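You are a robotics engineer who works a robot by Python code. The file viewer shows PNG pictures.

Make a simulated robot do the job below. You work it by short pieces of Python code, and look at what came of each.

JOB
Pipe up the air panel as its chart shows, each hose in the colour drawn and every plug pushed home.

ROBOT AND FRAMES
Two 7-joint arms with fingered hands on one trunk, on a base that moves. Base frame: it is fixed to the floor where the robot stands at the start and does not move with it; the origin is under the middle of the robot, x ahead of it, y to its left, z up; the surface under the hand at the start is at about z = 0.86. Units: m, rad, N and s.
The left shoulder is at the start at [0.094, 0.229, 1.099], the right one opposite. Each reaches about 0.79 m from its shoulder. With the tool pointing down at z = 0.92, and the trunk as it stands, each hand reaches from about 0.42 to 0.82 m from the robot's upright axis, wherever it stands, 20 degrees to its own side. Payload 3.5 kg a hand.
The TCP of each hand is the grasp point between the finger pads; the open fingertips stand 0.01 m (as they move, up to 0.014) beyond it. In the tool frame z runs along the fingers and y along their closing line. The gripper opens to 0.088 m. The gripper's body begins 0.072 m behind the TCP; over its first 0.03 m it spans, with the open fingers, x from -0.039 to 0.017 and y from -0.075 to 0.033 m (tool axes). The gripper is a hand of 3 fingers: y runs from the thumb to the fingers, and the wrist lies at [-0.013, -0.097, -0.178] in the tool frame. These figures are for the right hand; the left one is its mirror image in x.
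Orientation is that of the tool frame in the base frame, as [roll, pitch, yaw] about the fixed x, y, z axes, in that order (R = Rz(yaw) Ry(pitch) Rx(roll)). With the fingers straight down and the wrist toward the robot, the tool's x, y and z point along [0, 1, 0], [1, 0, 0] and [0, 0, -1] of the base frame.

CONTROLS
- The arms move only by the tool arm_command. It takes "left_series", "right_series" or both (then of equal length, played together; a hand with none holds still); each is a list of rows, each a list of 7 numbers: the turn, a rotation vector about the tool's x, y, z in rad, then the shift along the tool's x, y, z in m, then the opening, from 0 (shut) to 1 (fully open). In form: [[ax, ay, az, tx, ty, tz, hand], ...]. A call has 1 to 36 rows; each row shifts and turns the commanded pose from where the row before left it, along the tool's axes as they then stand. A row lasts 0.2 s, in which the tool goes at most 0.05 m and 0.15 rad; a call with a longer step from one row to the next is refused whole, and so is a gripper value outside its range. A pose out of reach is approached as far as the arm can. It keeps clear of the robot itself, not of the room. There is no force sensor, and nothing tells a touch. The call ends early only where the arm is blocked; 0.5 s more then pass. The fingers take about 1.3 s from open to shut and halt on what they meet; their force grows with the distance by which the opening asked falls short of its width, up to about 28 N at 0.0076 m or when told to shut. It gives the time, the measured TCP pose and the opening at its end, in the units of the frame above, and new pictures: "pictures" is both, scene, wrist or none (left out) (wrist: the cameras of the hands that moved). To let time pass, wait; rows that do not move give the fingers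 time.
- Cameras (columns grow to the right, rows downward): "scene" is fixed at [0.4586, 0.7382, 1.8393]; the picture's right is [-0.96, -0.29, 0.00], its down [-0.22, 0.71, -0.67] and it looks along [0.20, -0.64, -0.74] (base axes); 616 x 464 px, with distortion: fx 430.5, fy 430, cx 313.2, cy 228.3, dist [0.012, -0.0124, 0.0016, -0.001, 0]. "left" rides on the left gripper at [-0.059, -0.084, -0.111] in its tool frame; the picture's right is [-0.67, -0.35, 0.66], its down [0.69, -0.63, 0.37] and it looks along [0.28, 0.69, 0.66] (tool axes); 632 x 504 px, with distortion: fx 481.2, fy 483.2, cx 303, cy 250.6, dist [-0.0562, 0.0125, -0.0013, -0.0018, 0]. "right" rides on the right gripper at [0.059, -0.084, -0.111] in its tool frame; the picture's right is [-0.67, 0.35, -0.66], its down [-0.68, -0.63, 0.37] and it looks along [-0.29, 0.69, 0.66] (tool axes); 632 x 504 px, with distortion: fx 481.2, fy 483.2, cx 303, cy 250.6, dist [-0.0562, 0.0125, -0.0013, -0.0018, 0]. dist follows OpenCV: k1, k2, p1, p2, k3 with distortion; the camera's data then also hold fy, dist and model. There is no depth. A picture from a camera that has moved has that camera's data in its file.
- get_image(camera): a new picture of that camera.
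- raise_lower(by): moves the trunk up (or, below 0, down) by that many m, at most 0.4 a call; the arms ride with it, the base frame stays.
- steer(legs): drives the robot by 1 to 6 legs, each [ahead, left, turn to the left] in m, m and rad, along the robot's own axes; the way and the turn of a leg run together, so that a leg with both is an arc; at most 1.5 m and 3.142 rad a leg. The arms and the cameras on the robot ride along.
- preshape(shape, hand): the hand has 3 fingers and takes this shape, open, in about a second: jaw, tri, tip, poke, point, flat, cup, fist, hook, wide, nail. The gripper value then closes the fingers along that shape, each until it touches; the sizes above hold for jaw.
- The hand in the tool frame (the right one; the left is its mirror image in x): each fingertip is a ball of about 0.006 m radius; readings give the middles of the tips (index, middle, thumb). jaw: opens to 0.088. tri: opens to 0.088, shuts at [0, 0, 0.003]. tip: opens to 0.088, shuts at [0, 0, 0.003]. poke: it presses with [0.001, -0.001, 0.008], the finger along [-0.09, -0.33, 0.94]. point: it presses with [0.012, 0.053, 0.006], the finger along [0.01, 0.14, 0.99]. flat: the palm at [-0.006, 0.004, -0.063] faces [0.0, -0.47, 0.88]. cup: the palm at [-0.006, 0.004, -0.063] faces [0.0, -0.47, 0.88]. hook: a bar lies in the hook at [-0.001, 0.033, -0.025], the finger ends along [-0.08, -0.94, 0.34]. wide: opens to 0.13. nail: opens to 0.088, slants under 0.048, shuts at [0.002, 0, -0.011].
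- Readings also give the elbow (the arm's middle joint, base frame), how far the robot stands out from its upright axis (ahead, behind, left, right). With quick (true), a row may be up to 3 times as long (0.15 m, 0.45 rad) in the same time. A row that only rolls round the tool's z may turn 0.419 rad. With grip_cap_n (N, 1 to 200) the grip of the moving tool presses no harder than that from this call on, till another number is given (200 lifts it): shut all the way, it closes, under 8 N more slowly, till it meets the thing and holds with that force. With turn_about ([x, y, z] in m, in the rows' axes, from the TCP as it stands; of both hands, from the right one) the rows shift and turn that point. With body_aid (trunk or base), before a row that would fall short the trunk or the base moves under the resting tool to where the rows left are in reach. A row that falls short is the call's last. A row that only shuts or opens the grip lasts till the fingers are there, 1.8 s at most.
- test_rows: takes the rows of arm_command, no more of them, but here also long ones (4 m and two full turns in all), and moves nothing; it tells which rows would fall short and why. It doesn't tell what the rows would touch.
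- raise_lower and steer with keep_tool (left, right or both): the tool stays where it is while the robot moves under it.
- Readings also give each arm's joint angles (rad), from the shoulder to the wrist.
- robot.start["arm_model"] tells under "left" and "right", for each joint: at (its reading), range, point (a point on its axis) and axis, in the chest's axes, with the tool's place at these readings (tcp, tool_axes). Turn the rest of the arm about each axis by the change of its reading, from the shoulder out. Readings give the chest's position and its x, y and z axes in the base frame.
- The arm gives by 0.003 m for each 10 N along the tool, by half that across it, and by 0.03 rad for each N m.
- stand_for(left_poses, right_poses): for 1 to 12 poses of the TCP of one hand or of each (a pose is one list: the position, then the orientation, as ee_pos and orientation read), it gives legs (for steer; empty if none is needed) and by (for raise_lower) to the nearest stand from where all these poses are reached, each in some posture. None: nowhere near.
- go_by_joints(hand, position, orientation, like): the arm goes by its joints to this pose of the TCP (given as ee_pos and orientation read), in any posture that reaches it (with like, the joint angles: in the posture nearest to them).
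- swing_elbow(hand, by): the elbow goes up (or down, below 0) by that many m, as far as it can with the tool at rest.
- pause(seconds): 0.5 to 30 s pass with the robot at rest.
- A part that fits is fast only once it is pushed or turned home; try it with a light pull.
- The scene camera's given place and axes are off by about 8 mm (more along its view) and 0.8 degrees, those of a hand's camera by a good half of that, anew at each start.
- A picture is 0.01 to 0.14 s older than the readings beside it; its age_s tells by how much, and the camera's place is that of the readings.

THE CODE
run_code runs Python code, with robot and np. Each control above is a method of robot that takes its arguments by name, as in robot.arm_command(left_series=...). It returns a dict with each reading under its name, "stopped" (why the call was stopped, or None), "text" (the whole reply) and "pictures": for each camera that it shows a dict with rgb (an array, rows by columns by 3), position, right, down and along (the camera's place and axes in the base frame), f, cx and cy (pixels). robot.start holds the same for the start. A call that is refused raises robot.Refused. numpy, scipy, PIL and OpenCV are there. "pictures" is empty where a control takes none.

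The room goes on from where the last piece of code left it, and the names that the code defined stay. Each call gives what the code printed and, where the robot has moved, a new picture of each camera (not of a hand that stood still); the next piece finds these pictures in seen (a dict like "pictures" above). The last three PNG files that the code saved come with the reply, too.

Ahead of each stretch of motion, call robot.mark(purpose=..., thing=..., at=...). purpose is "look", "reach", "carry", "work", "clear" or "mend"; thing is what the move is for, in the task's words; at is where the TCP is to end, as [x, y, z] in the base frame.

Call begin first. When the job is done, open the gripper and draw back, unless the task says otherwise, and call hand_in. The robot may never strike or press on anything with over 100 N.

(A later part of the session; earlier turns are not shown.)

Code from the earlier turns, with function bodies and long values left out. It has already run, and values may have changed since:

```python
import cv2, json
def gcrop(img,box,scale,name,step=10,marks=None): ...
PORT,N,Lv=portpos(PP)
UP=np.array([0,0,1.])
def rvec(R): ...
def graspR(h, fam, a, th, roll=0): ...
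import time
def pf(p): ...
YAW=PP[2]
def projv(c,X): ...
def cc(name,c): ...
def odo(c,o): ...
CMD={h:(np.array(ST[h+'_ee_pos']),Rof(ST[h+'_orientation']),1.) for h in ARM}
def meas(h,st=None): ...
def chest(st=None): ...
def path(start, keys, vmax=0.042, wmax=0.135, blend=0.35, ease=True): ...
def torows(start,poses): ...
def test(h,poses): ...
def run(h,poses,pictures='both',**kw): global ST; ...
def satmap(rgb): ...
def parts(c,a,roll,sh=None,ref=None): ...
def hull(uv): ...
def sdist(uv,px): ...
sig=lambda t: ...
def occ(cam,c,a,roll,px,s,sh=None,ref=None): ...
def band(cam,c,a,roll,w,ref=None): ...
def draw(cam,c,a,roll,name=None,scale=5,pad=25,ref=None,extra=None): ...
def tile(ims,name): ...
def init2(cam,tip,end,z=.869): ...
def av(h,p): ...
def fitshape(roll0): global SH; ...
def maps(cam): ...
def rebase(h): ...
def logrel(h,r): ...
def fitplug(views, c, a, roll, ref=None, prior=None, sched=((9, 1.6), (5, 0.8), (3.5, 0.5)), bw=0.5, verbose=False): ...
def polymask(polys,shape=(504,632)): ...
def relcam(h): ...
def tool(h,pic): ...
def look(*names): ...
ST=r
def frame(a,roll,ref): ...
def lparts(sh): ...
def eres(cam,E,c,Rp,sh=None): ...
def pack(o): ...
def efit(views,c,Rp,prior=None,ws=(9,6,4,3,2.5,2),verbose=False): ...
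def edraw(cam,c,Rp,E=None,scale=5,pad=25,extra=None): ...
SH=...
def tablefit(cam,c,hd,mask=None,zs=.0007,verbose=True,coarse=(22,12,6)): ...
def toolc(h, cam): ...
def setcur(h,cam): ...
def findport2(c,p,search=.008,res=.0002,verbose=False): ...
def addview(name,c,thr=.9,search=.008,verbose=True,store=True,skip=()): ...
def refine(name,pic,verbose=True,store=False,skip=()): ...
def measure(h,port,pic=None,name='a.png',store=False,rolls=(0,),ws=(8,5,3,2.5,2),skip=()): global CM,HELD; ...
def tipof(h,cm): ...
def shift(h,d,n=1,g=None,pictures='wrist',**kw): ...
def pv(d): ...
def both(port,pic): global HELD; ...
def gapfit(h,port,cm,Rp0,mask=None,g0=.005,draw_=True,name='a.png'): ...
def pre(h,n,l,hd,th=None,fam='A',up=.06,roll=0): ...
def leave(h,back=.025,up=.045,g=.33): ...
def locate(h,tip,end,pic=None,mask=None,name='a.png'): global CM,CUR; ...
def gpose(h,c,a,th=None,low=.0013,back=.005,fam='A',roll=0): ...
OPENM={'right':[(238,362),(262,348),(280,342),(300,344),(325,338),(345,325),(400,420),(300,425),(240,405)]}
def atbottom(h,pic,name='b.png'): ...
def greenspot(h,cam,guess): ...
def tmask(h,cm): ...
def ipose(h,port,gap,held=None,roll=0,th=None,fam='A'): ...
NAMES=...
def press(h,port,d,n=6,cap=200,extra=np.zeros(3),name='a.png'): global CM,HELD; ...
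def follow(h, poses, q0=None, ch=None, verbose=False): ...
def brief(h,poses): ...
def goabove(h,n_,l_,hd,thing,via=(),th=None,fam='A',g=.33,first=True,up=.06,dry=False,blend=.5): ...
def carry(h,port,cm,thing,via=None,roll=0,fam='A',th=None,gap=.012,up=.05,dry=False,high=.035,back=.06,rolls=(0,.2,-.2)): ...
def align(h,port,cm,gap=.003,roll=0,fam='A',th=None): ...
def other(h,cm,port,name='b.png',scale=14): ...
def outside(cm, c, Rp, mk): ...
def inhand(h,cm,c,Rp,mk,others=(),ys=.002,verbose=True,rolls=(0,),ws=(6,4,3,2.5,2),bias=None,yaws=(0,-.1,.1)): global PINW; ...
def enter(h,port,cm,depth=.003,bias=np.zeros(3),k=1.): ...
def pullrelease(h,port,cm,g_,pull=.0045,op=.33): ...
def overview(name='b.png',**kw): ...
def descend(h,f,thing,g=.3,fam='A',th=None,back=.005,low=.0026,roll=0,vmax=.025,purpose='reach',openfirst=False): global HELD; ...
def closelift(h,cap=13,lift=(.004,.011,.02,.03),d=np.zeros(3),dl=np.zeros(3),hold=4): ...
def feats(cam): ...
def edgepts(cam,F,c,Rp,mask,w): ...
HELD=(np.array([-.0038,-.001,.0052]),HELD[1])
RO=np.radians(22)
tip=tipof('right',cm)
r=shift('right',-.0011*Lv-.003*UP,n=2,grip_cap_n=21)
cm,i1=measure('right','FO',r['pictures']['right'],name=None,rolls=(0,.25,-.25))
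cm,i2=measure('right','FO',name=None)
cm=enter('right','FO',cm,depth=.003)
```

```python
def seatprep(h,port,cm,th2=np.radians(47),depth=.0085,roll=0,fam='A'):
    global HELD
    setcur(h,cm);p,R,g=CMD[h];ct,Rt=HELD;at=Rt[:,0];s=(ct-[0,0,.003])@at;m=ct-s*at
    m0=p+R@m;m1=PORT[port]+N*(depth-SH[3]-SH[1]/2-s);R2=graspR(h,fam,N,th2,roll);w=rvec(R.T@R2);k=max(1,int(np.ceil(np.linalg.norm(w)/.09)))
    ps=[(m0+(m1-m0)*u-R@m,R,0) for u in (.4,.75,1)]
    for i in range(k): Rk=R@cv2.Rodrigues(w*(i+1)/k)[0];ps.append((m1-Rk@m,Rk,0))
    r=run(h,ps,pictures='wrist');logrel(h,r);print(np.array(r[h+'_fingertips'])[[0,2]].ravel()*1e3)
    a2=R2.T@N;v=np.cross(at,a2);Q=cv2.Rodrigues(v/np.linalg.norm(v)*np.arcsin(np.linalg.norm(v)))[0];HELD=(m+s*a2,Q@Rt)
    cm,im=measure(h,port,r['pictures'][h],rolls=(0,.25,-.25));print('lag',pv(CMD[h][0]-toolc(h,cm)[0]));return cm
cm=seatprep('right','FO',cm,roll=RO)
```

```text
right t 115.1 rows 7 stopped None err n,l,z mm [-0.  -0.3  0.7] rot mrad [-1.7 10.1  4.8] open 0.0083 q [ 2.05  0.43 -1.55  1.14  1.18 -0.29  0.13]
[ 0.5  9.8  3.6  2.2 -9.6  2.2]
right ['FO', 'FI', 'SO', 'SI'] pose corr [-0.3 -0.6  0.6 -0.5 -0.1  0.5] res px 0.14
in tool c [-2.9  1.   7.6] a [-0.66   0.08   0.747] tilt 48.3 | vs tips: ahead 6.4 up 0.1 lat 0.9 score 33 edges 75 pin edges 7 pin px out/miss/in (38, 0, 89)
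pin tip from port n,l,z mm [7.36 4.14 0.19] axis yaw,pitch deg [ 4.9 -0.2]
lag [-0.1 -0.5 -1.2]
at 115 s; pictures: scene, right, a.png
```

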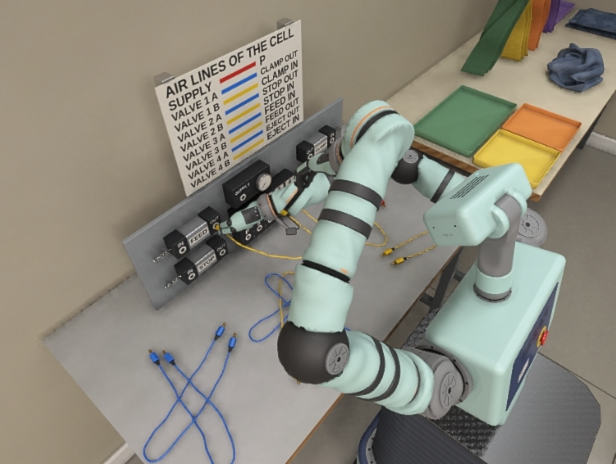

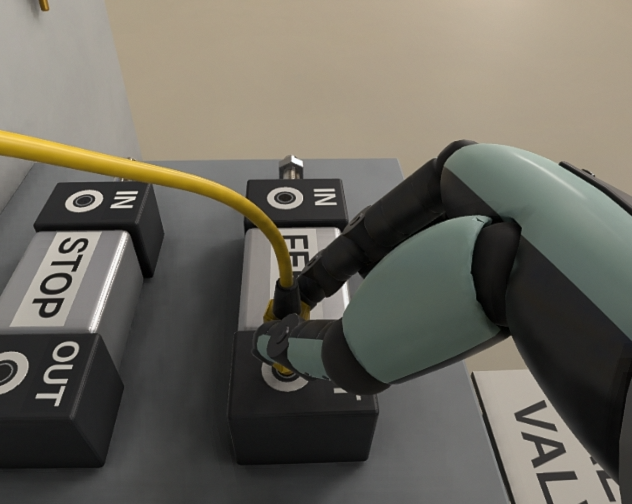

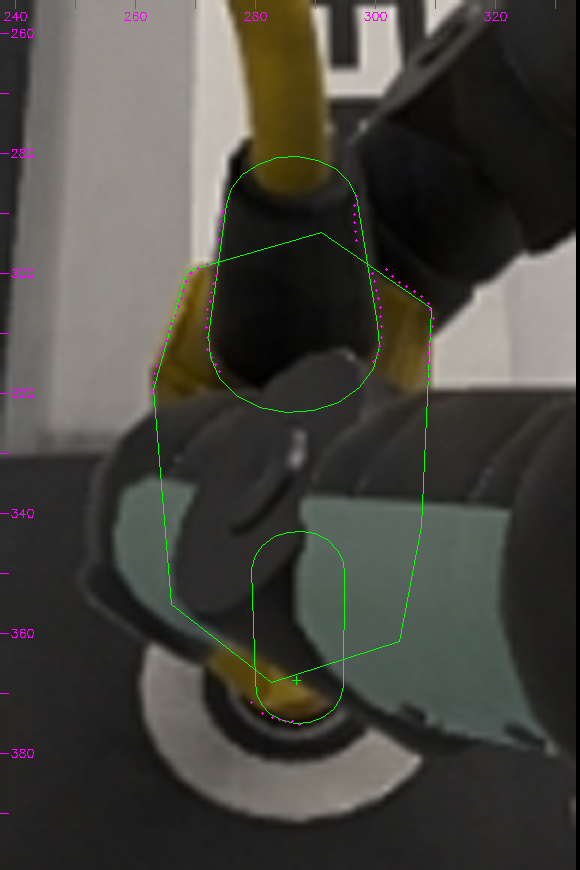

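```python
cm,g=press('right','FO',.015,n=5)
```

```text
right t 116.4 rows 5 stopped None err n,l,z mm [-8.5  0.4  3.2] rot mrad [-6.8 11.8 -1.9] open 0.0083 q [ 2.1   0.4  -1.66  1.05  1.46 -0.2  -0.11]
[ 0.6  9.   3.2  9.  -8.8  2.1]
right ['FO', 'FI', 'SI'] pose corr [-0.1 -0.   0.4 -1.  -0.2  0.4] res px 0.05
lag [ 8.6 -1.  -3.6] tips from face [-18.1   1.3   3.2]
thumb patch not found
gap mm 9.9 score 37 [-21.9   0.    0.4]
at 116 s; pictures: scene, right, left, a.png
```

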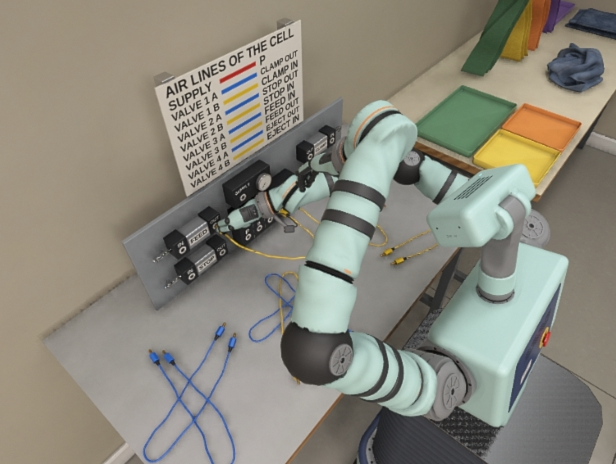

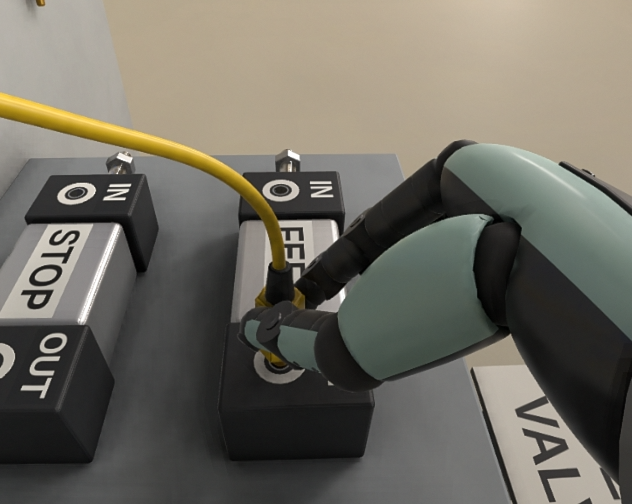

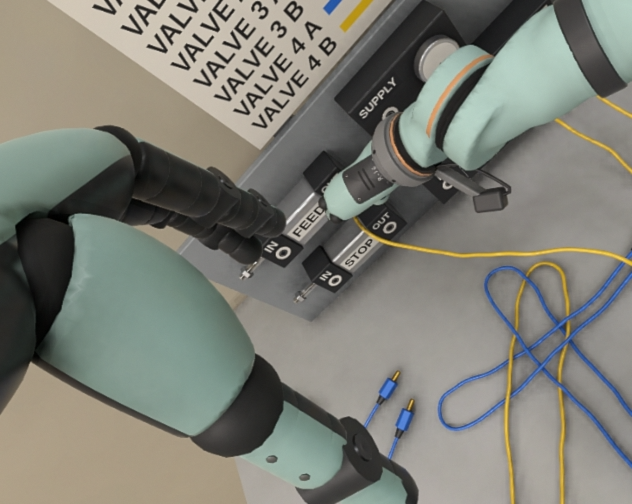

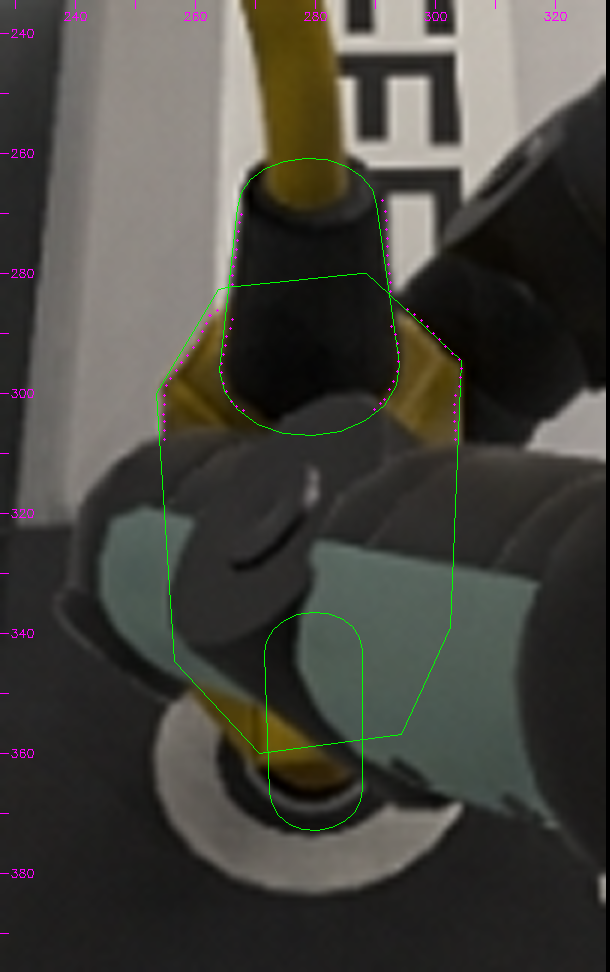

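```python
def unload(h,port,cm,fwd=.004,op=.33):
    p,R=toolc(h,cm);d=-((CMD[h][0]-p)@N+fwd)*N
    robot.mark(purpose='mend',thing=f'plug that stopped short in {NAMES[port]}',at=list(CMD[h][0]+d))
    p0_,R0,_=CMD[h];r=run(h,[(p0_+d/2,R0,0),(p0_+d,R0,0),(p0_+d,R0,op)],pictures='wrist');logrel(h,r)
    cm=refine(h,r['pictures'][h]);p,R=toolc(h,cm);print('tips',pv(p+R@[0,0,.0033]-PORT[port]));return cm
cm=unload('right','FO',cm)
def freefit(h,port,cm,mask,g0=.006,name='a.png'):
    best=None
    for ro in (0,.26,.52,.79):
      for g_ in (g0,g0-.004):
        f=efit([(cm,mask,1)],PORT[port]-N*(SH[1]/2+g_),frame(N,ro,UP),prior=lambda c,a:np.r_[pv(c+a*((PORT[port]-c)@N+.004)-PORT[port])[1:]*0,(c+a*((PORT[port]-c)@N+.004)-PORT[port])@Lv/.0002,(c+a*((PORT[port]-c)@N+.004)-PORT[port])[2]/.0002,a@Lv/.04,a[2]/.04],ws=(7,4,3,2));E=f[2][0]
        s=np.sum(np.exp(-(eres(cm,E,f[0],f[1])/.5)**2)*E['w']) if E['n'] else 0
        if best is None or s>best[0]: best=(s,f)
    f=best[1];a=f[1][:,0];print('gap mm %.1f'%((-((f[0]-PORT[port])@N)-SH[1]/2)*1e3),'score',round(best[0]),'centre',pv(f[0]-PORT[port]),'yaw,pitch',np.round(np.degrees([a@Lv,a[2]]),1))
    if name: tile([edraw(cm,f[0],f[1],f[2][0],6,25)],name)
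    return f
f=freefit('right','FO',cm,polymask([OPENM['right']]))
```

```text
right t 118.8 rows 3 stopped None err n,l,z mm [ 0.5 -1.   1.6] rot mrad [-0.7  5.6  4.7] open 0.0311 q [ 2.06  0.43 -1.57  1.13  1.21 -0.27  0.11]
right ['FI', 'SO', 'SI'] pose corr [ 1.   0.1  1.1  0.1  0.9 -0.2] res px 0.03
tips [-21.2   0.3   0.7]
gap mm 7.6 score 78 centre [-19.6  -0.3  -0.9] yaw,pitch [0.7 2. ]
at 119 s; pictures: scene, right, left, a.png
```

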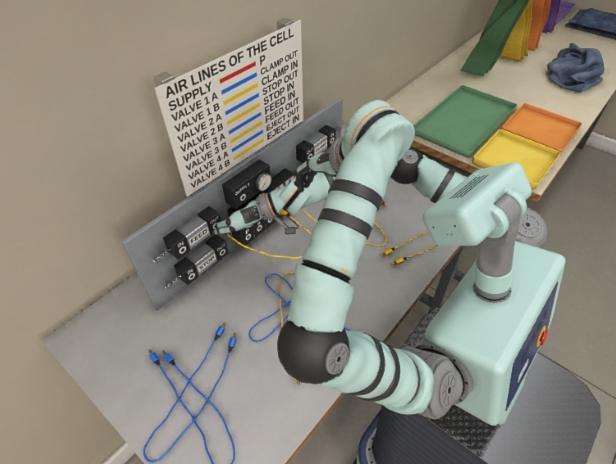

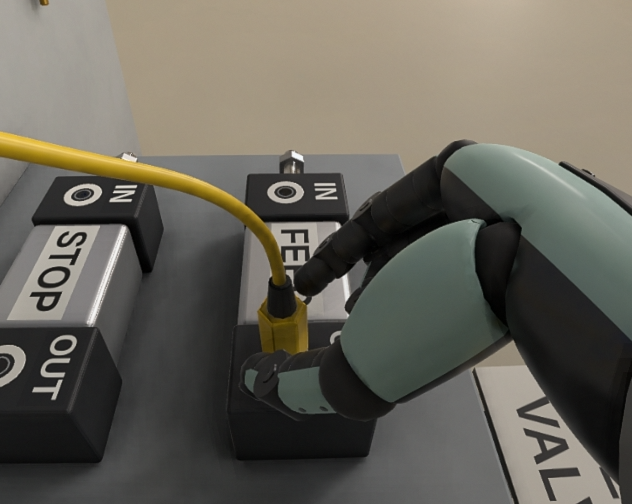

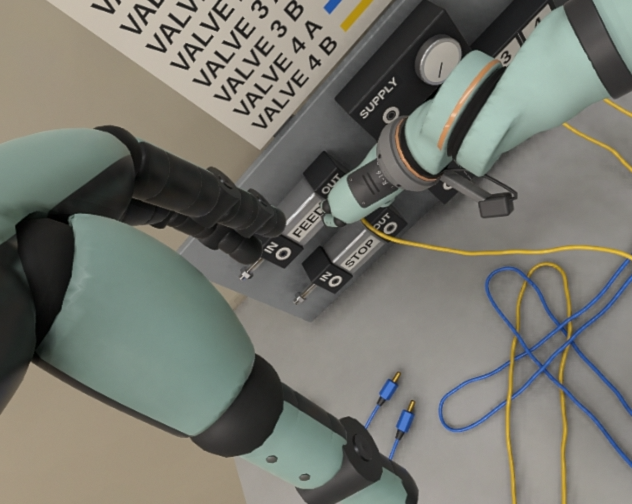

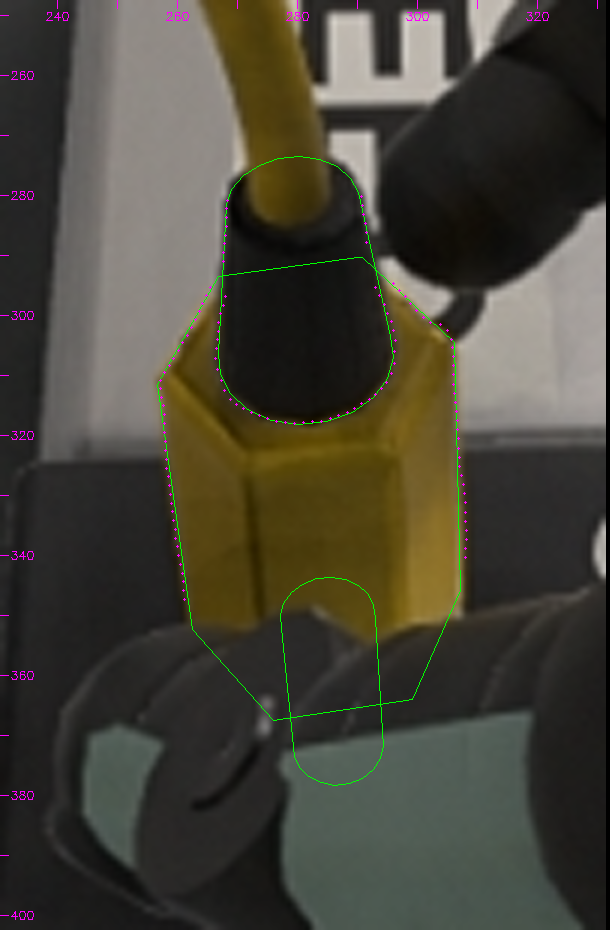

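```python
def bootpush(h,port,cm,f,th2=None,roll=0,fam='A',over=.0075):
    setcur(h,cm);p,R,g=CMD[h];gap=-((f[0]-PORT[port])@N)-SH[1]/2;R2=graspR(h,fam,N,th2,roll) if th2 else R
    m=f[0]-f[1][:,0]*(.012+.006);p2=m-R2@[0,0,.0033]
    robot.mark(purpose='mend',thing=f'grip the plug in {NAMES[port]} behind its shoulder',at=list(p2))
    ps=path(CMD[h],[(p2,R2,.25)],vmax=.02)+[(p2,R2,.12),(p2,R2,0),(p2,R2,0),(p2,R2,0)]
    r=run(h,ps,pictures='wrist',grip_cap_n=12);logrel(h,r);print(r[h+'_fingertips'])
    cm=refine(h,r['pictures'][h]);p,R=toolc(h,cm);print('tips',pv(p+R@[0,0,.0033]-PORT[port]));return cm,gap
def push2(h,port,cm,travel,build=.0135,down=.002,cap=None,n1=None,corr_=np.zeros(3)):
    # travel to the click, then build up the force with the arm's give cancelled
    p,R,g=CMD[h];z=R[:,2];dn=z-(z@N)*N;dn/=np.linalg.norm(dn);n1=n1 or max(1,int(np.ceil(travel/.004)))
    ps=[(p+(travel*N+corr_)*(i+1)/n1,R,0) for i in range(n1)]
    ps+=[(p+corr_+(travel+build*u)*N+dn*down*min(1,u*build/.008),R,0) for u in (.25,.5,.75,1)]
    robot.mark(purpose='work',thing=f'push the plug home in port {NAMES[port]}',at=list(ps[-1][0]))
    r=run(h,ps,pictures='wrist',**({'grip_cap_n':cap} if cap else {}));logrel(h,r);print(np.array(r[h+'_fingertips'])[[0,2]].ravel()*1e3)
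    cm=refine(h,r['pictures'][h]);p,R=toolc(h,cm);print('lag',pv(CMD[h][0]-p),'tips from face',pv(p+R@[0,0,.0033]-PORT[port]));return cm
cm,gap=bootpush('right','FO',cm,f)
tile([edraw(cm,f[0],f[1],None,6,30)],'a.png')
```

```text
right t 122.3 rows 6 stopped None err n,l,z mm [-0.2 -2.4 -1.7] rot mrad [-2.  -0.5 -0.1] open 0.0043 q [ 2.    0.46 -1.47  1.23  1.05 -0.37  0.24]
[[0.0043, 0.0064, 0.0029], [-0.0068, -0.0015, -0.0489], [0.0012, -0.007, 0.0022]]
right ['FI', 'SO', 'SI'] pose corr [-0.1 -0.4  0.4  0.9 -0.4  0.1] res px 0.02
tips [-38.1  -1.4  -2.6]
at 122 s; pictures: scene, right, a.png
```

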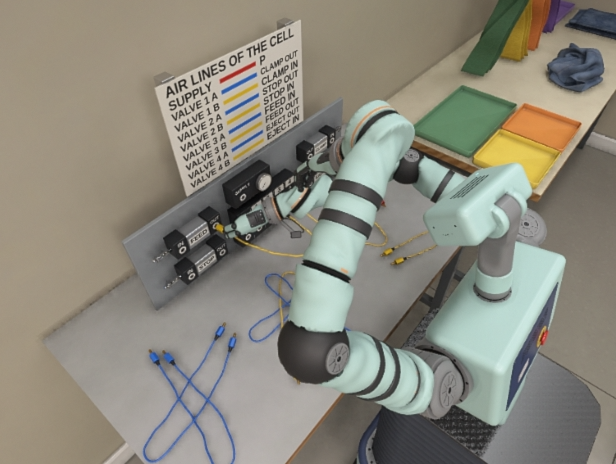

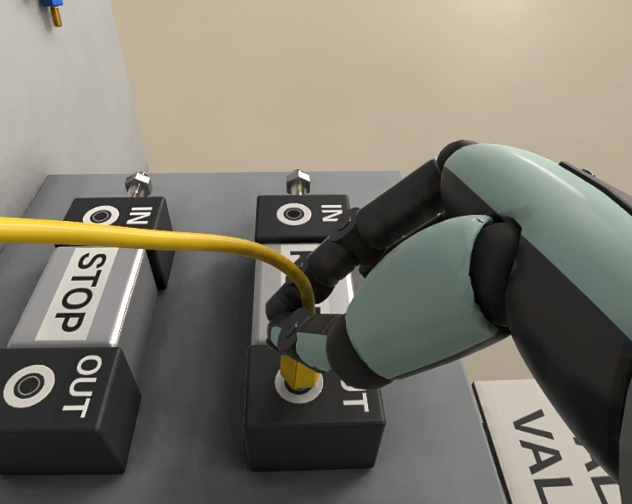

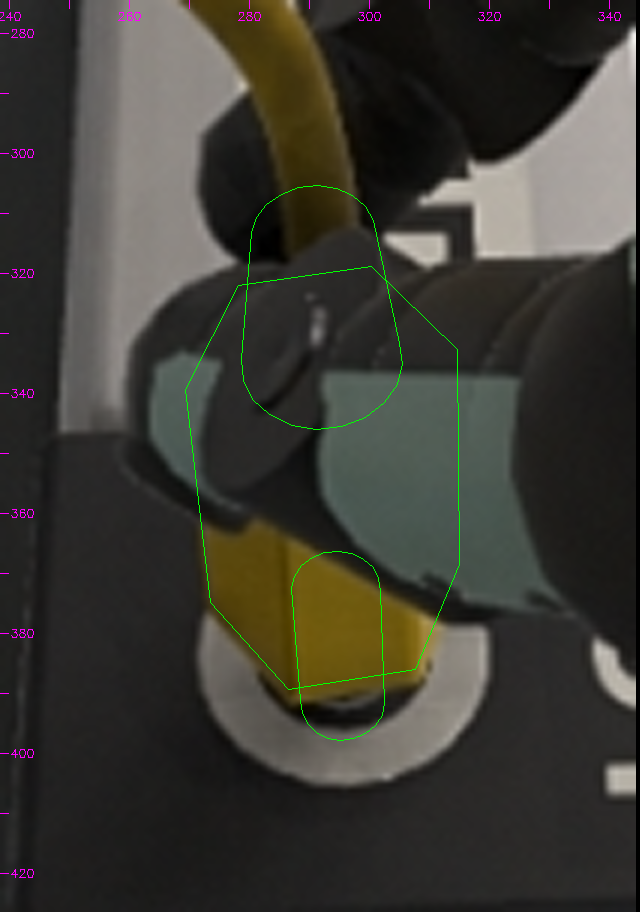

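```python
cm=push2('right','FO',cm,.003,build=.0125,down=.0018,corr_=.001*Lv+.0018*UP)
def bmask(h,cm): return tmask(h,cm)|polymask([[(240,240),(340,240),(340,335),(240,335)]])
g=gapfit('right','FO',cm,f[1],bmask('right',cm),g0=.006)
```

```text
right t 124.0 rows 5 stopped None err n,l,z mm [-11.    2.1  -0.8] rot mrad [-7.4  4.8 -1.2] open 0.0002 q [ 2.04  0.43 -1.55  1.14  1.18 -0.29  0.14]
[ 3.3 -0.4  1.   3.8 -7.5  1.9]
right ['FO', 'FI', 'SO', 'SI'] pose corr [ 0.8  0.1  0.7 -0.6 -2.3 -0.6] res px 0.18
lag [ 9.6 -2.3 -0.5] tips from face [-31.7   3.4  -0.9]
gap mm 8.7 score 11 [-20.7   0.    0. ]
at 124 s; pictures: scene, right, left, a.png
```

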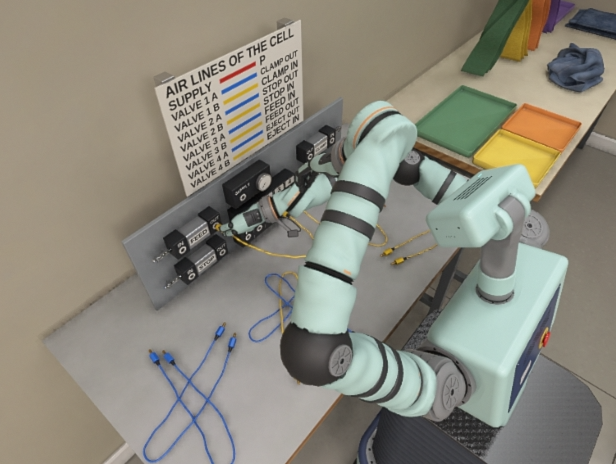

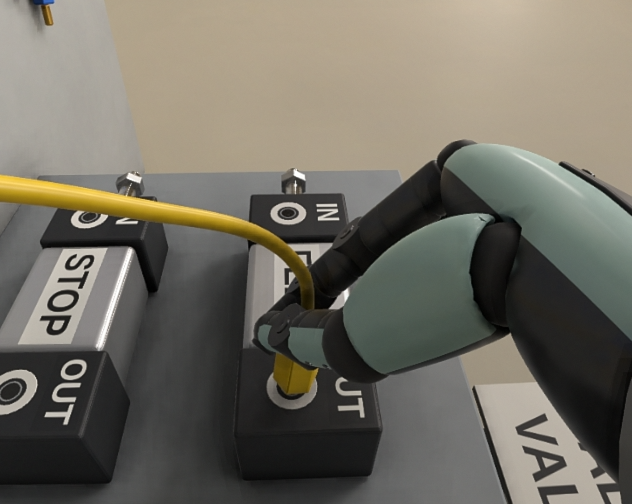

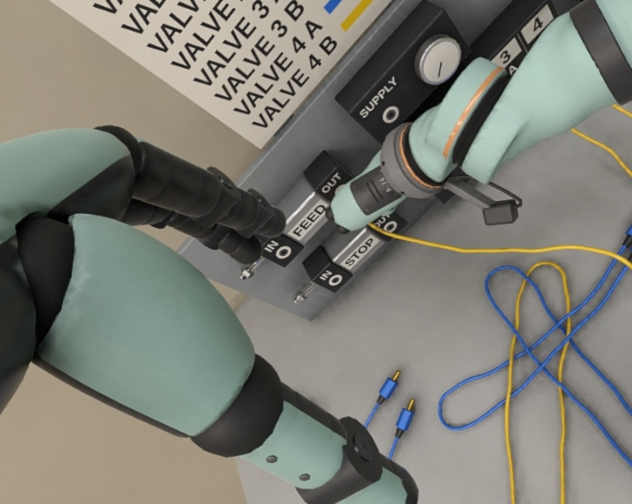

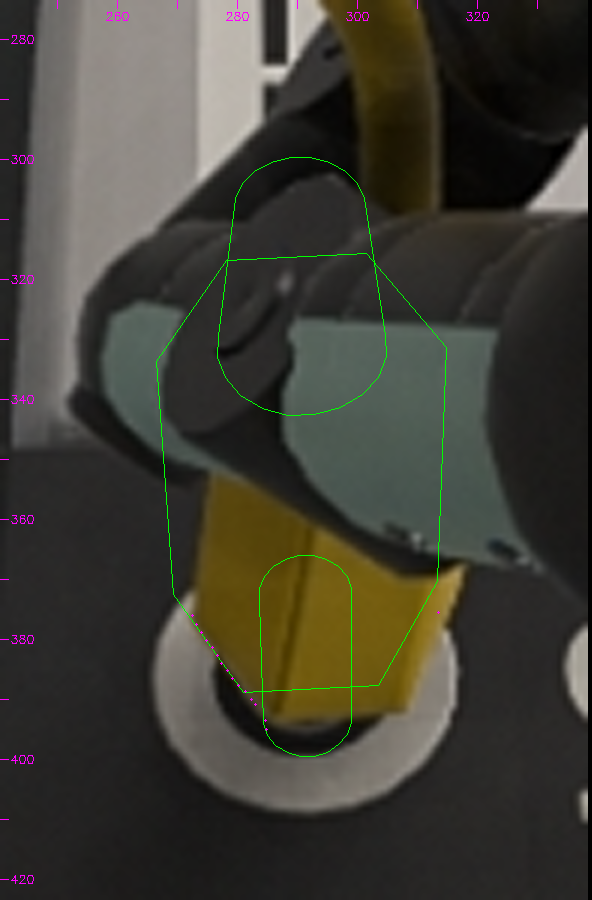

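```python
mk=polymask([[(240,240),(345,240),(345,372),(318,366),(307,371),(275,353),(262,355),(240,340)]])
for pitch in (0,-.1):
    a0=av(YAW,pitch);ff=efit([(cm,mk,1)],PORT['FO']+.004*N-a0*.0215,frame(a0,np.arctan2(f[1][2,1],f[1][:,1]@Lv),UP),prior=lambda c,a:np.r_[(c+a*((PORT['FO']-c)@N+.004)-PORT['FO'])@Lv/.0002,(c+a*((PORT['FO']-c)@N+.004)-PORT['FO'])[2]/.0002],ws=(9,6,4,3,2),verbose=True)
    a=ff[1][:,0];print('gap',(-((ff[0]-PORT['FO'])@N)-SH[1]/2)*1e3,pv(ff[0]-PORT['FO']),np.degrees([a@Lv,a[2]]))
tile([edraw(cm,ff[0],ff[1],ff[2][0],6,25)],'a.png')
print(ST['text'])
```

```text
edges [52] rms [0.4]
gap 9.960386243016435 [-22.   -4.1   2.1] [ 9.1682 -4.7231]
edges [52] rms [0.41]
gap 9.932684871825096 [-21.9  -4.1   2.1] [ 9.112  -4.7103]
time: 124.0
left_ee_pos: [0.594, 0.2065, 1.3192]
left_orientation: [3.139, 0.002, 1.185]
left_opening: 0.0878
left_shape: jaw
left_fingertips: [[-0.0052, 0.0487, 0.002], [0.0085, 0.0504, 0.0031], [0.0001, -0.0505, 0.0006]]
left_joint angles: [2.852, 1.243, -1.431, 1.637, 2.862, -2.36, 1.932]
left_elbow: [0.5275, 0.4839, 1.33]
right_ee_pos: [0.8799, 0.1206, 1.0454]
right_orientation: [2.602, 0.734, 2.368]
right_opening: 0.0002
right_shape: tip
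right_fingertips: [[0.0033, -0.0004, 0.001], [-0.0063, -0.003, -0.0455], [0.0038, -0.0075, 0.0019]]
right_joint angles: [2.042, 0.429, -1.548, 1.145, 1.176, -0.286, 0.136]
right_elbow: [0.4866, -0.1333, 1.1542]
right joints allow a turn about the tool's z of: [1.745, 0.0]
trunk travel left (down, up): [-0.155, 0.3]
robot x, y, heading: [0.1911, 0.2034, -0.388]
stands out: [0.679, 0.243, 0.456, 0.296]
chest position: [0.2304, 0.189, 1.0726]
chest axes: [[0.9, -0.3679, -0.2336], [0.3781, 0.9258, -0.0014], [0.2167, -0.0871, 0.9723]]
at 124 s; pictures: a.png
```

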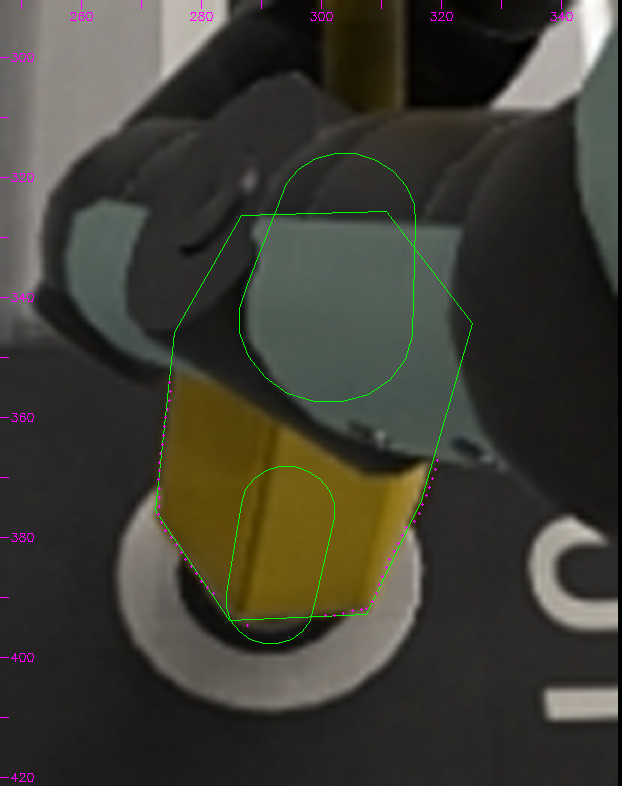

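```python
p,R,_=CMD['right'];d=-.0105*N-.001*Lv+.001*UP
robot.mark(purpose='mend',thing='plug that stopped short in FEED OUT',at=list(p+d))
r=run('right',[(p+d/2,R,0),(p+d,R,0),(p+d,R,.33)],pictures='wrist');logrel('right',r)
cm=refine('right',r['pictures']['right']);p,R=toolc('right',cm);print('tips',pv(p+R@[0,0,.0033]-PORT['FO']))
f=freefit('right','FO',cm,polymask([OPENM['right']]),g0=.009)
```

```text
right t 125.9 rows 3 stopped None err n,l,z mm [ 0.4 -1.8 -1.4] rot mrad [-1.4  0.2 -1.3] open 0.0304 q [ 2.02  0.45 -1.5   1.2   1.09 -0.35  0.2 ]
right ['FI', 'SO', 'SI'] pose corr [ 0.3 -0.5  0.4  0.2 -1.5 -0.4] res px 0.23
tips [-31.8  -1.1  -1.3]
gap mm 7.2 score 62 centre [-19.2  -1.   -0.8] yaw,pitch [2.5 1.8]
at 126 s; pictures: scene, right, a.png
```

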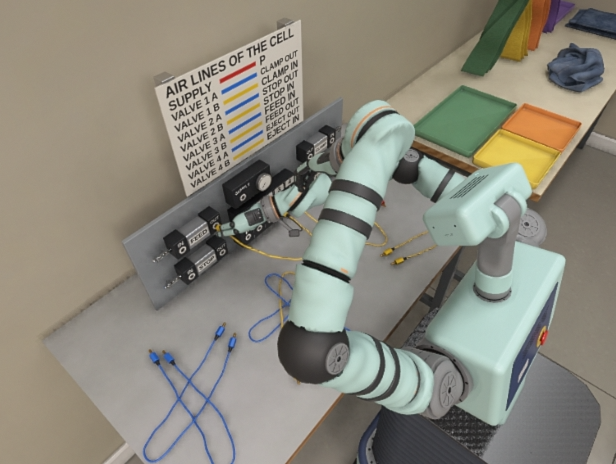

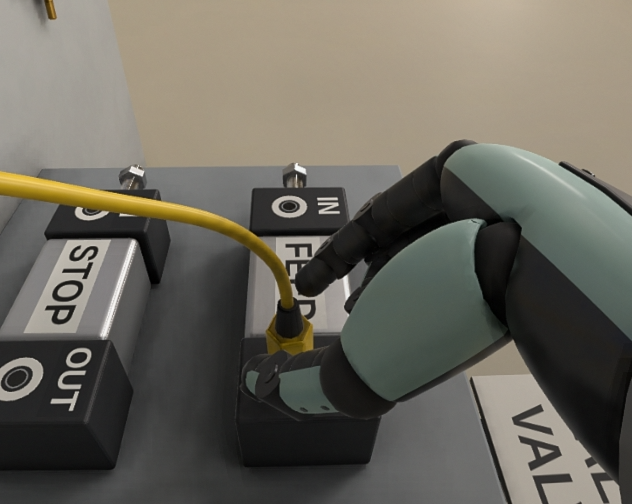

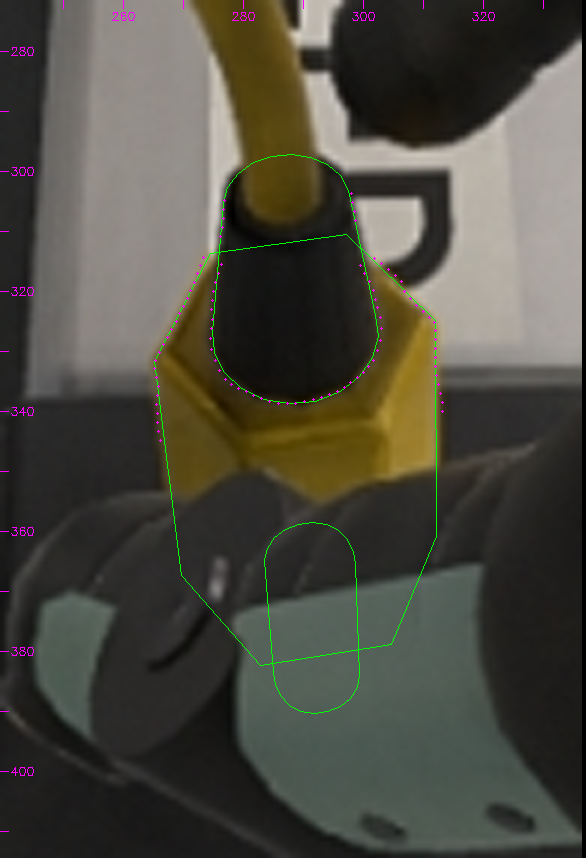

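```python
setcur('right',cm);R2=graspR('right','A',N,np.radians(50),np.radians(12))
m=PORT['FO']-N*(.0185+.0055);p2=m-R2@[0,-.0008,.0033]
robot.mark(purpose='mend',thing='grip the plug in FEED OUT by its body again',at=list(p2))
r=run('right',path(CMD['right'],[(p2,R2,.27)],vmax=.01,wmax=.08),pictures='wrist');logrel('right',r)
cm=refine('right',r['pictures']['right']);setcur('right',cm);p,R,_=CMD['right'];e=p2-p;print(pv(e))
r=run('right',[(p+e,R,.17)]+[(p+e,R,0)]*3,pictures='wrist',grip_cap_n=200);print(r['right_fingertips'])
def state(h,port,pic,name='a.png'):
    global CM
    cm=refine(h,pic,verbose=False);CM=cm;p,R=toolc(h,cm);print('lag',pv(CMD[h][0]-p),'pinch point from port',pv(p+R@[0,-.0008,.0033]-PORT[port]))
    return cm,freefit(h,port,cm,tmask(h,cm),name=name)
cm,f=state('right','FO',r['pictures']['right'])
```

```text
right t 127.2 rows 4 stopped None err n,l,z mm [-0.8 -0.2 -0.7] rot mrad [-6.   1.3 -4. ] open 0.027 q [ 2.18  0.38 -1.7   1.09  1.42 -0.35 -0.04]
right ['FI', 'SO', 'SI'] pose corr [-0.1 -0.1  1.5 -0.6 -0.3  0.8] res px 0.04
[ 0.  -0.9 -0.8]
right t 129.7 rows 4 stopped None err n,l,z mm [-0.4 -0.3 -0.3] rot mrad [ 0.2  2.  -1.4] open 0.0094 q [ 2.18  0.39 -1.7   1.1   1.41 -0.35 -0.03]
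[[0.0012, 0.0065, 0.0021], [-0.0074, -0.0036, -0.0479], [0.0004, -0.0119, 0.0015]]
lag [ 0.1  0.1 -0.6] pinch point from port [-24.1  -0.1   0.6]
gap mm 8.0 score 56 centre [-20.   -1.2  -1.4] yaw,pitch [2.7 3.2]
at 130 s; pictures: scene, right, a.png
```

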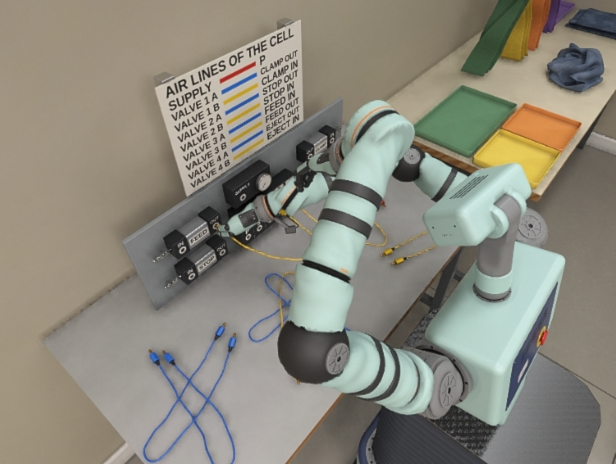

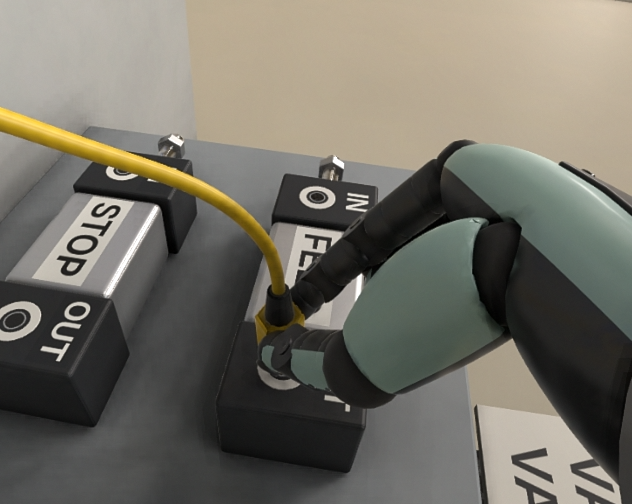

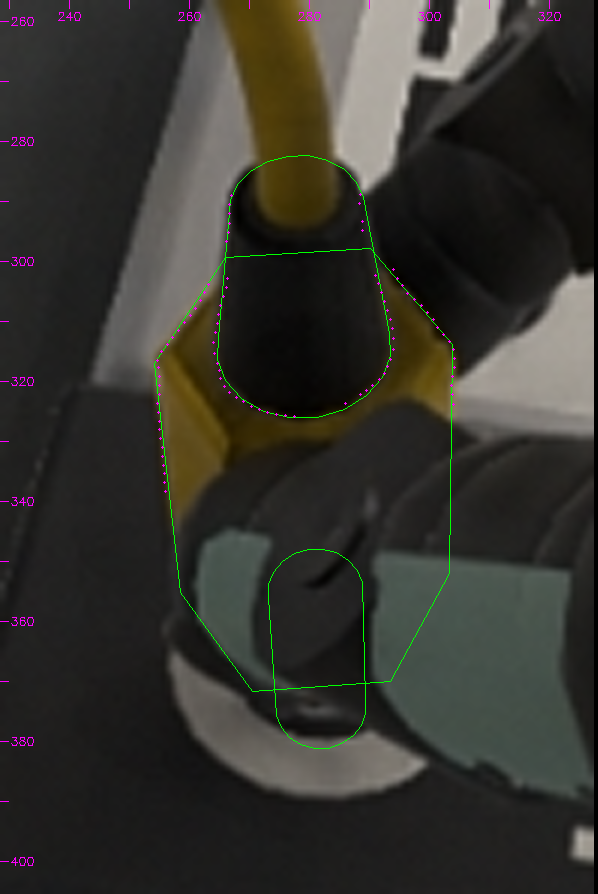

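```python
robot.mark(purpose='work',thing='push the yellow plug home in FEED OUT',at=list(CMD['right'][0]+.012*N))
r=shift('right',.005*N+.0006*UP+.0003*Lv,n=2);cm,f=state('right','FO',r['pictures']['right'])
```

```text
right t 130.6 rows 2 stopped None err n,l,z mm [-4.8  0.1  0.5] rot mrad [ 0.7  1.5 -0.1] open 0.0098 q [ 2.17  0.37 -1.7   1.07  1.48 -0.34 -0.1 ]
[  1.2   6.5   2.1   1.3 -12.5   1.9]
lag [ 3.2 -0.4 -1.2] pinch point from port [-22.2   0.8   1.8]
gap mm 7.9 score 64 centre [-19.9  -0.8  -1.1] yaw,pitch [1.9 2.5]
at 131 s; pictures: scene, a.png
```

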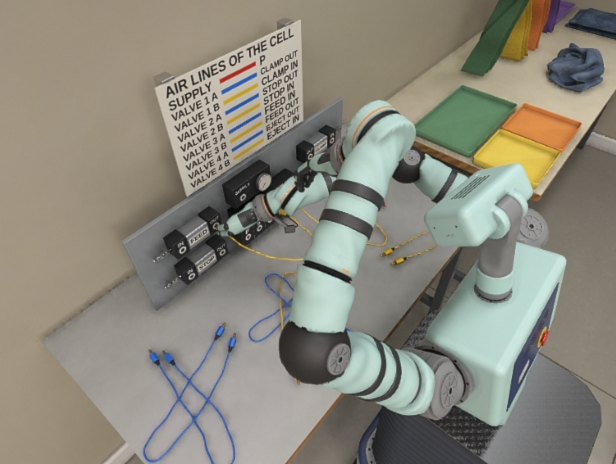

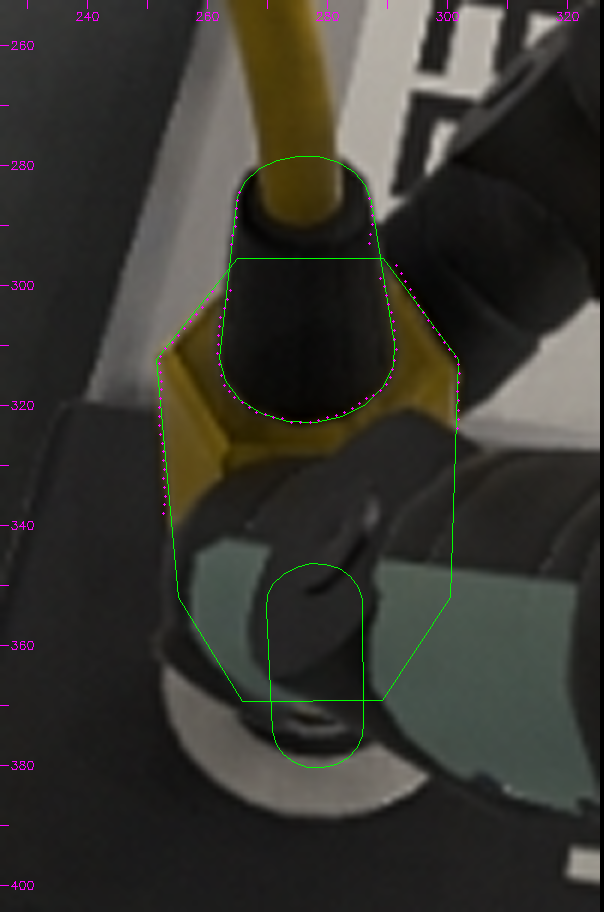

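```python
r=shift('right',.004*N-.0004*UP-.0002*Lv,n=2);cm,f=state('right','FO',r['pictures']['right'])
```

```text
right t 131.7 rows 2 stopped None err n,l,z mm [-6.4  1.   1.6] rot mrad [ 6.7 -0.5 -3.6] open 0.0098 q [ 2.17  0.36 -1.7   1.05  1.51 -0.35 -0.14]
[  1.2   6.5   2.1   1.9 -12.3   0.8]
lag [ 5.8 -0.6 -2.3] pinch point from port [-20.7   0.7   2.5]
gap mm 7.5 score 62 centre [-19.5  -0.6  -0.8] yaw,pitch [1.4 1.9]
at 132 s; pictures: scene, a.png
```

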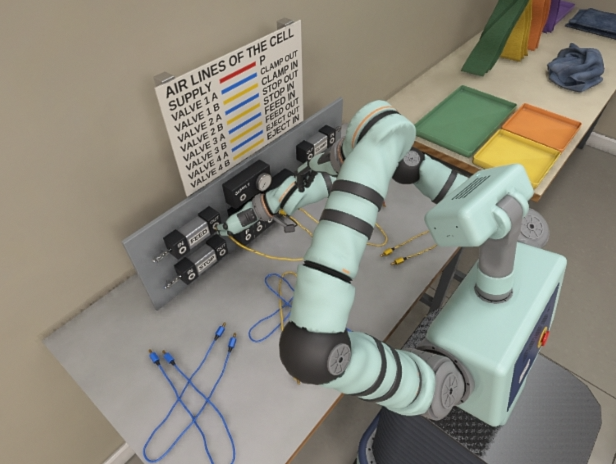

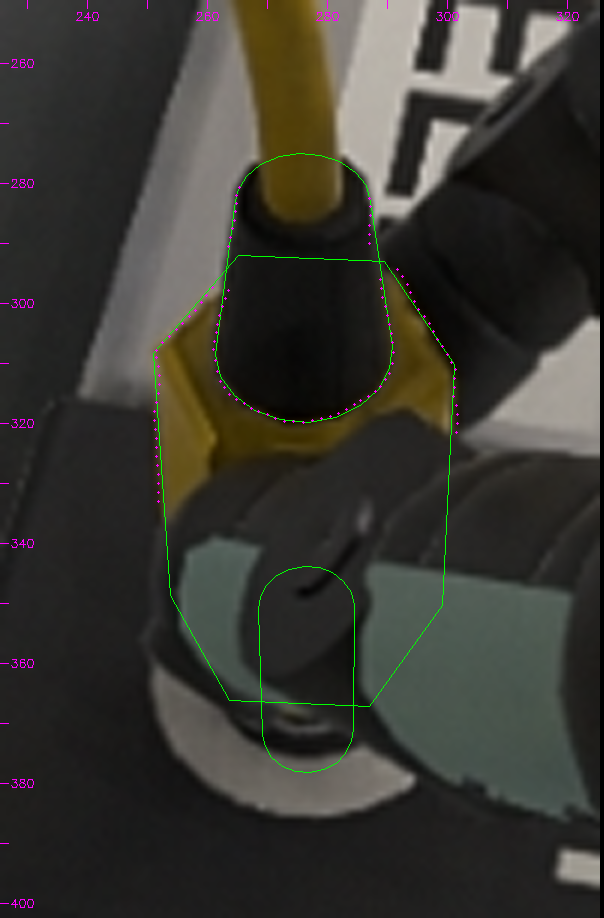

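```python
r=shift('right',.004*N-.0004*UP,n=2);cm,f=state('right','FO',r['pictures']['right'])
```

```text
right t 132.4 rows 2 stopped None err n,l,z mm [-9.7 -0.1  1.9] rot mrad [ 3.   0.7 -3.9] open 0.0099 q [ 2.16  0.36 -1.69  1.03  1.54 -0.35 -0.18]
[  1.2   6.5   2.1   3.  -11.8   0.9]
lag [ 8.6 -0.7 -2.5] pinch point from port [-19.6   0.8   2.3]
gap mm 7.0 score 65 centre [-19.   -0.5  -1. ] yaw,pitch [1.1 2.5]
at 132 s; pictures: scene, a.png
```

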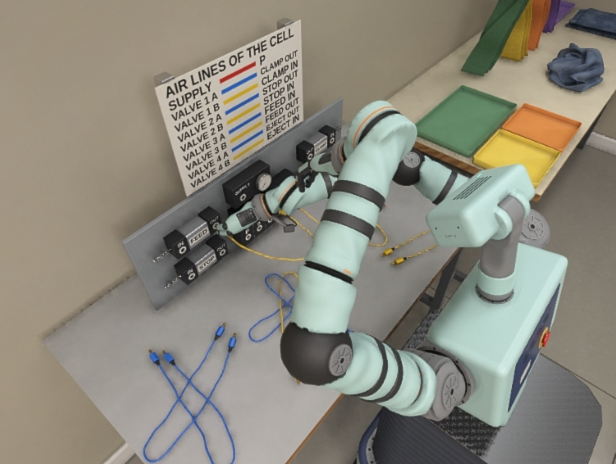

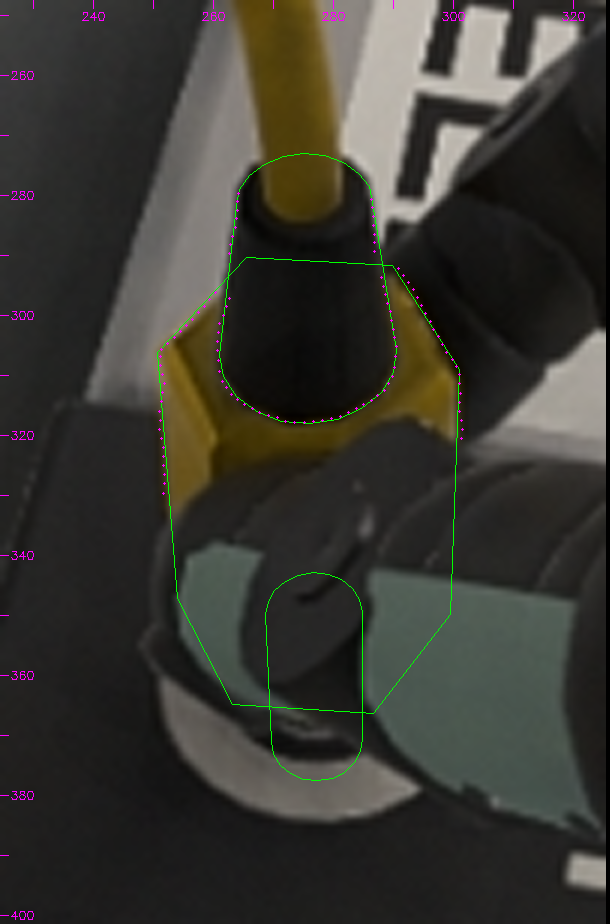

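```python
r=shift('right',.0035*N+.0006*UP,n=2);cm,f=state('right','FO',r['pictures']['right'])
```

```text
right t 133.2 rows 2 stopped None err n,l,z mm [-8.8 -1.2  1.8] rot mrad [ 5.2  1.  -1.7] open 0.0103 q [ 2.15  0.35 -1.67  1.    1.59 -0.36 -0.24]
[  0.5   6.3   1.2   3.5 -12.2   1.9]
lag [ 8.4 -0.5 -2.7] pinch point from port [-15.9   0.6   3.1]
gap mm 4.2 score 64 centre [-16.2  -0.7  -0.7] yaw,pitch [1.9 1.9]
at 133 s; pictures: scene, right, a.png
```

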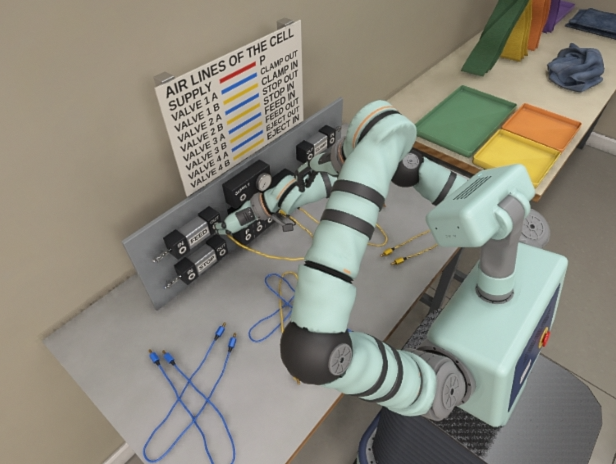

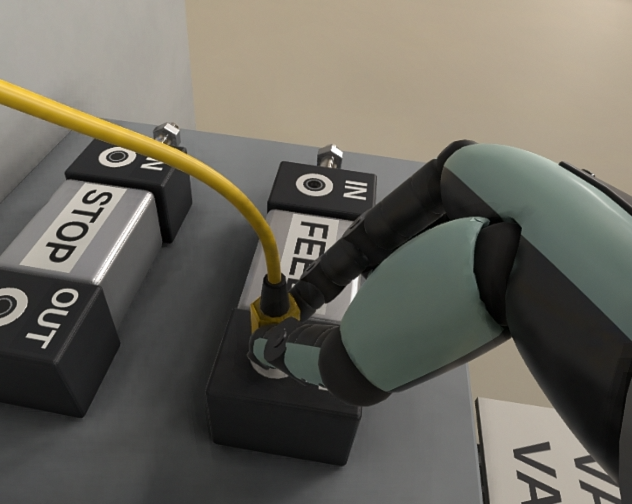

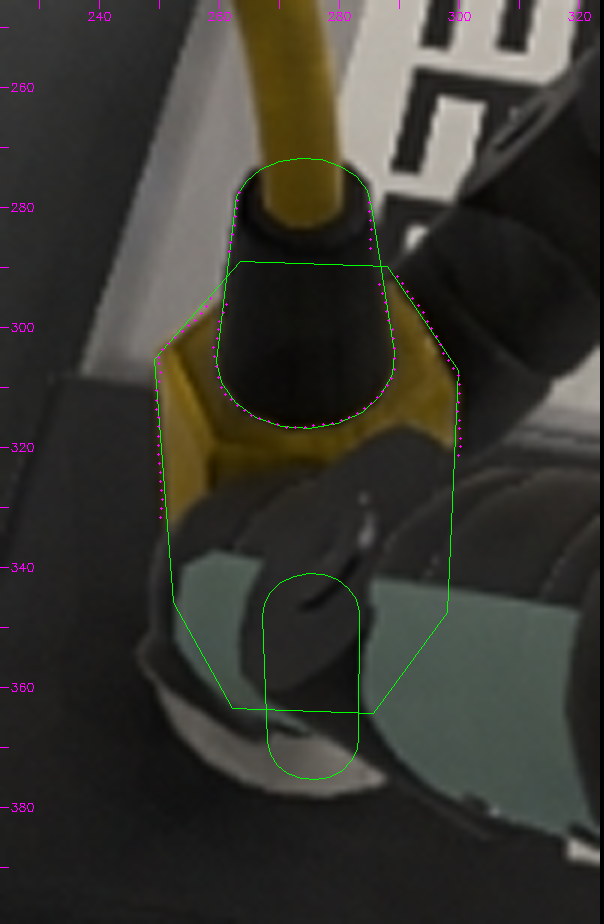

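```python
r=shift('right',.004*N,n=2);cm,f=state('right','FO',r['pictures']['right'],name=None)
g=gapfit('right','FO',cm,f[1],tmask('right',cm),g0=.004)
```

```text
right t 133.9 rows 2 stopped None err n,l,z mm [-10.8   0.2   2.7] rot mrad [ 3.7 -0.5 -3.6] open 0.0103 q [ 2.14  0.34 -1.65  0.98  1.62 -0.37 -0.29]
[  0.5   6.3   1.2   4.6 -11.4   2.5]
lag [ 9.8 -0.4 -3.7] pinch point from port [-13.3   0.5   4.1]
gap mm 2.1 score 66 centre [-14.1  -0.5  -0.6] yaw,pitch [1.4 1.8]
gap mm 1.4 score 42 [-13.4  -0.1  -0.6]
at 134 s; pictures: scene, a.png
```

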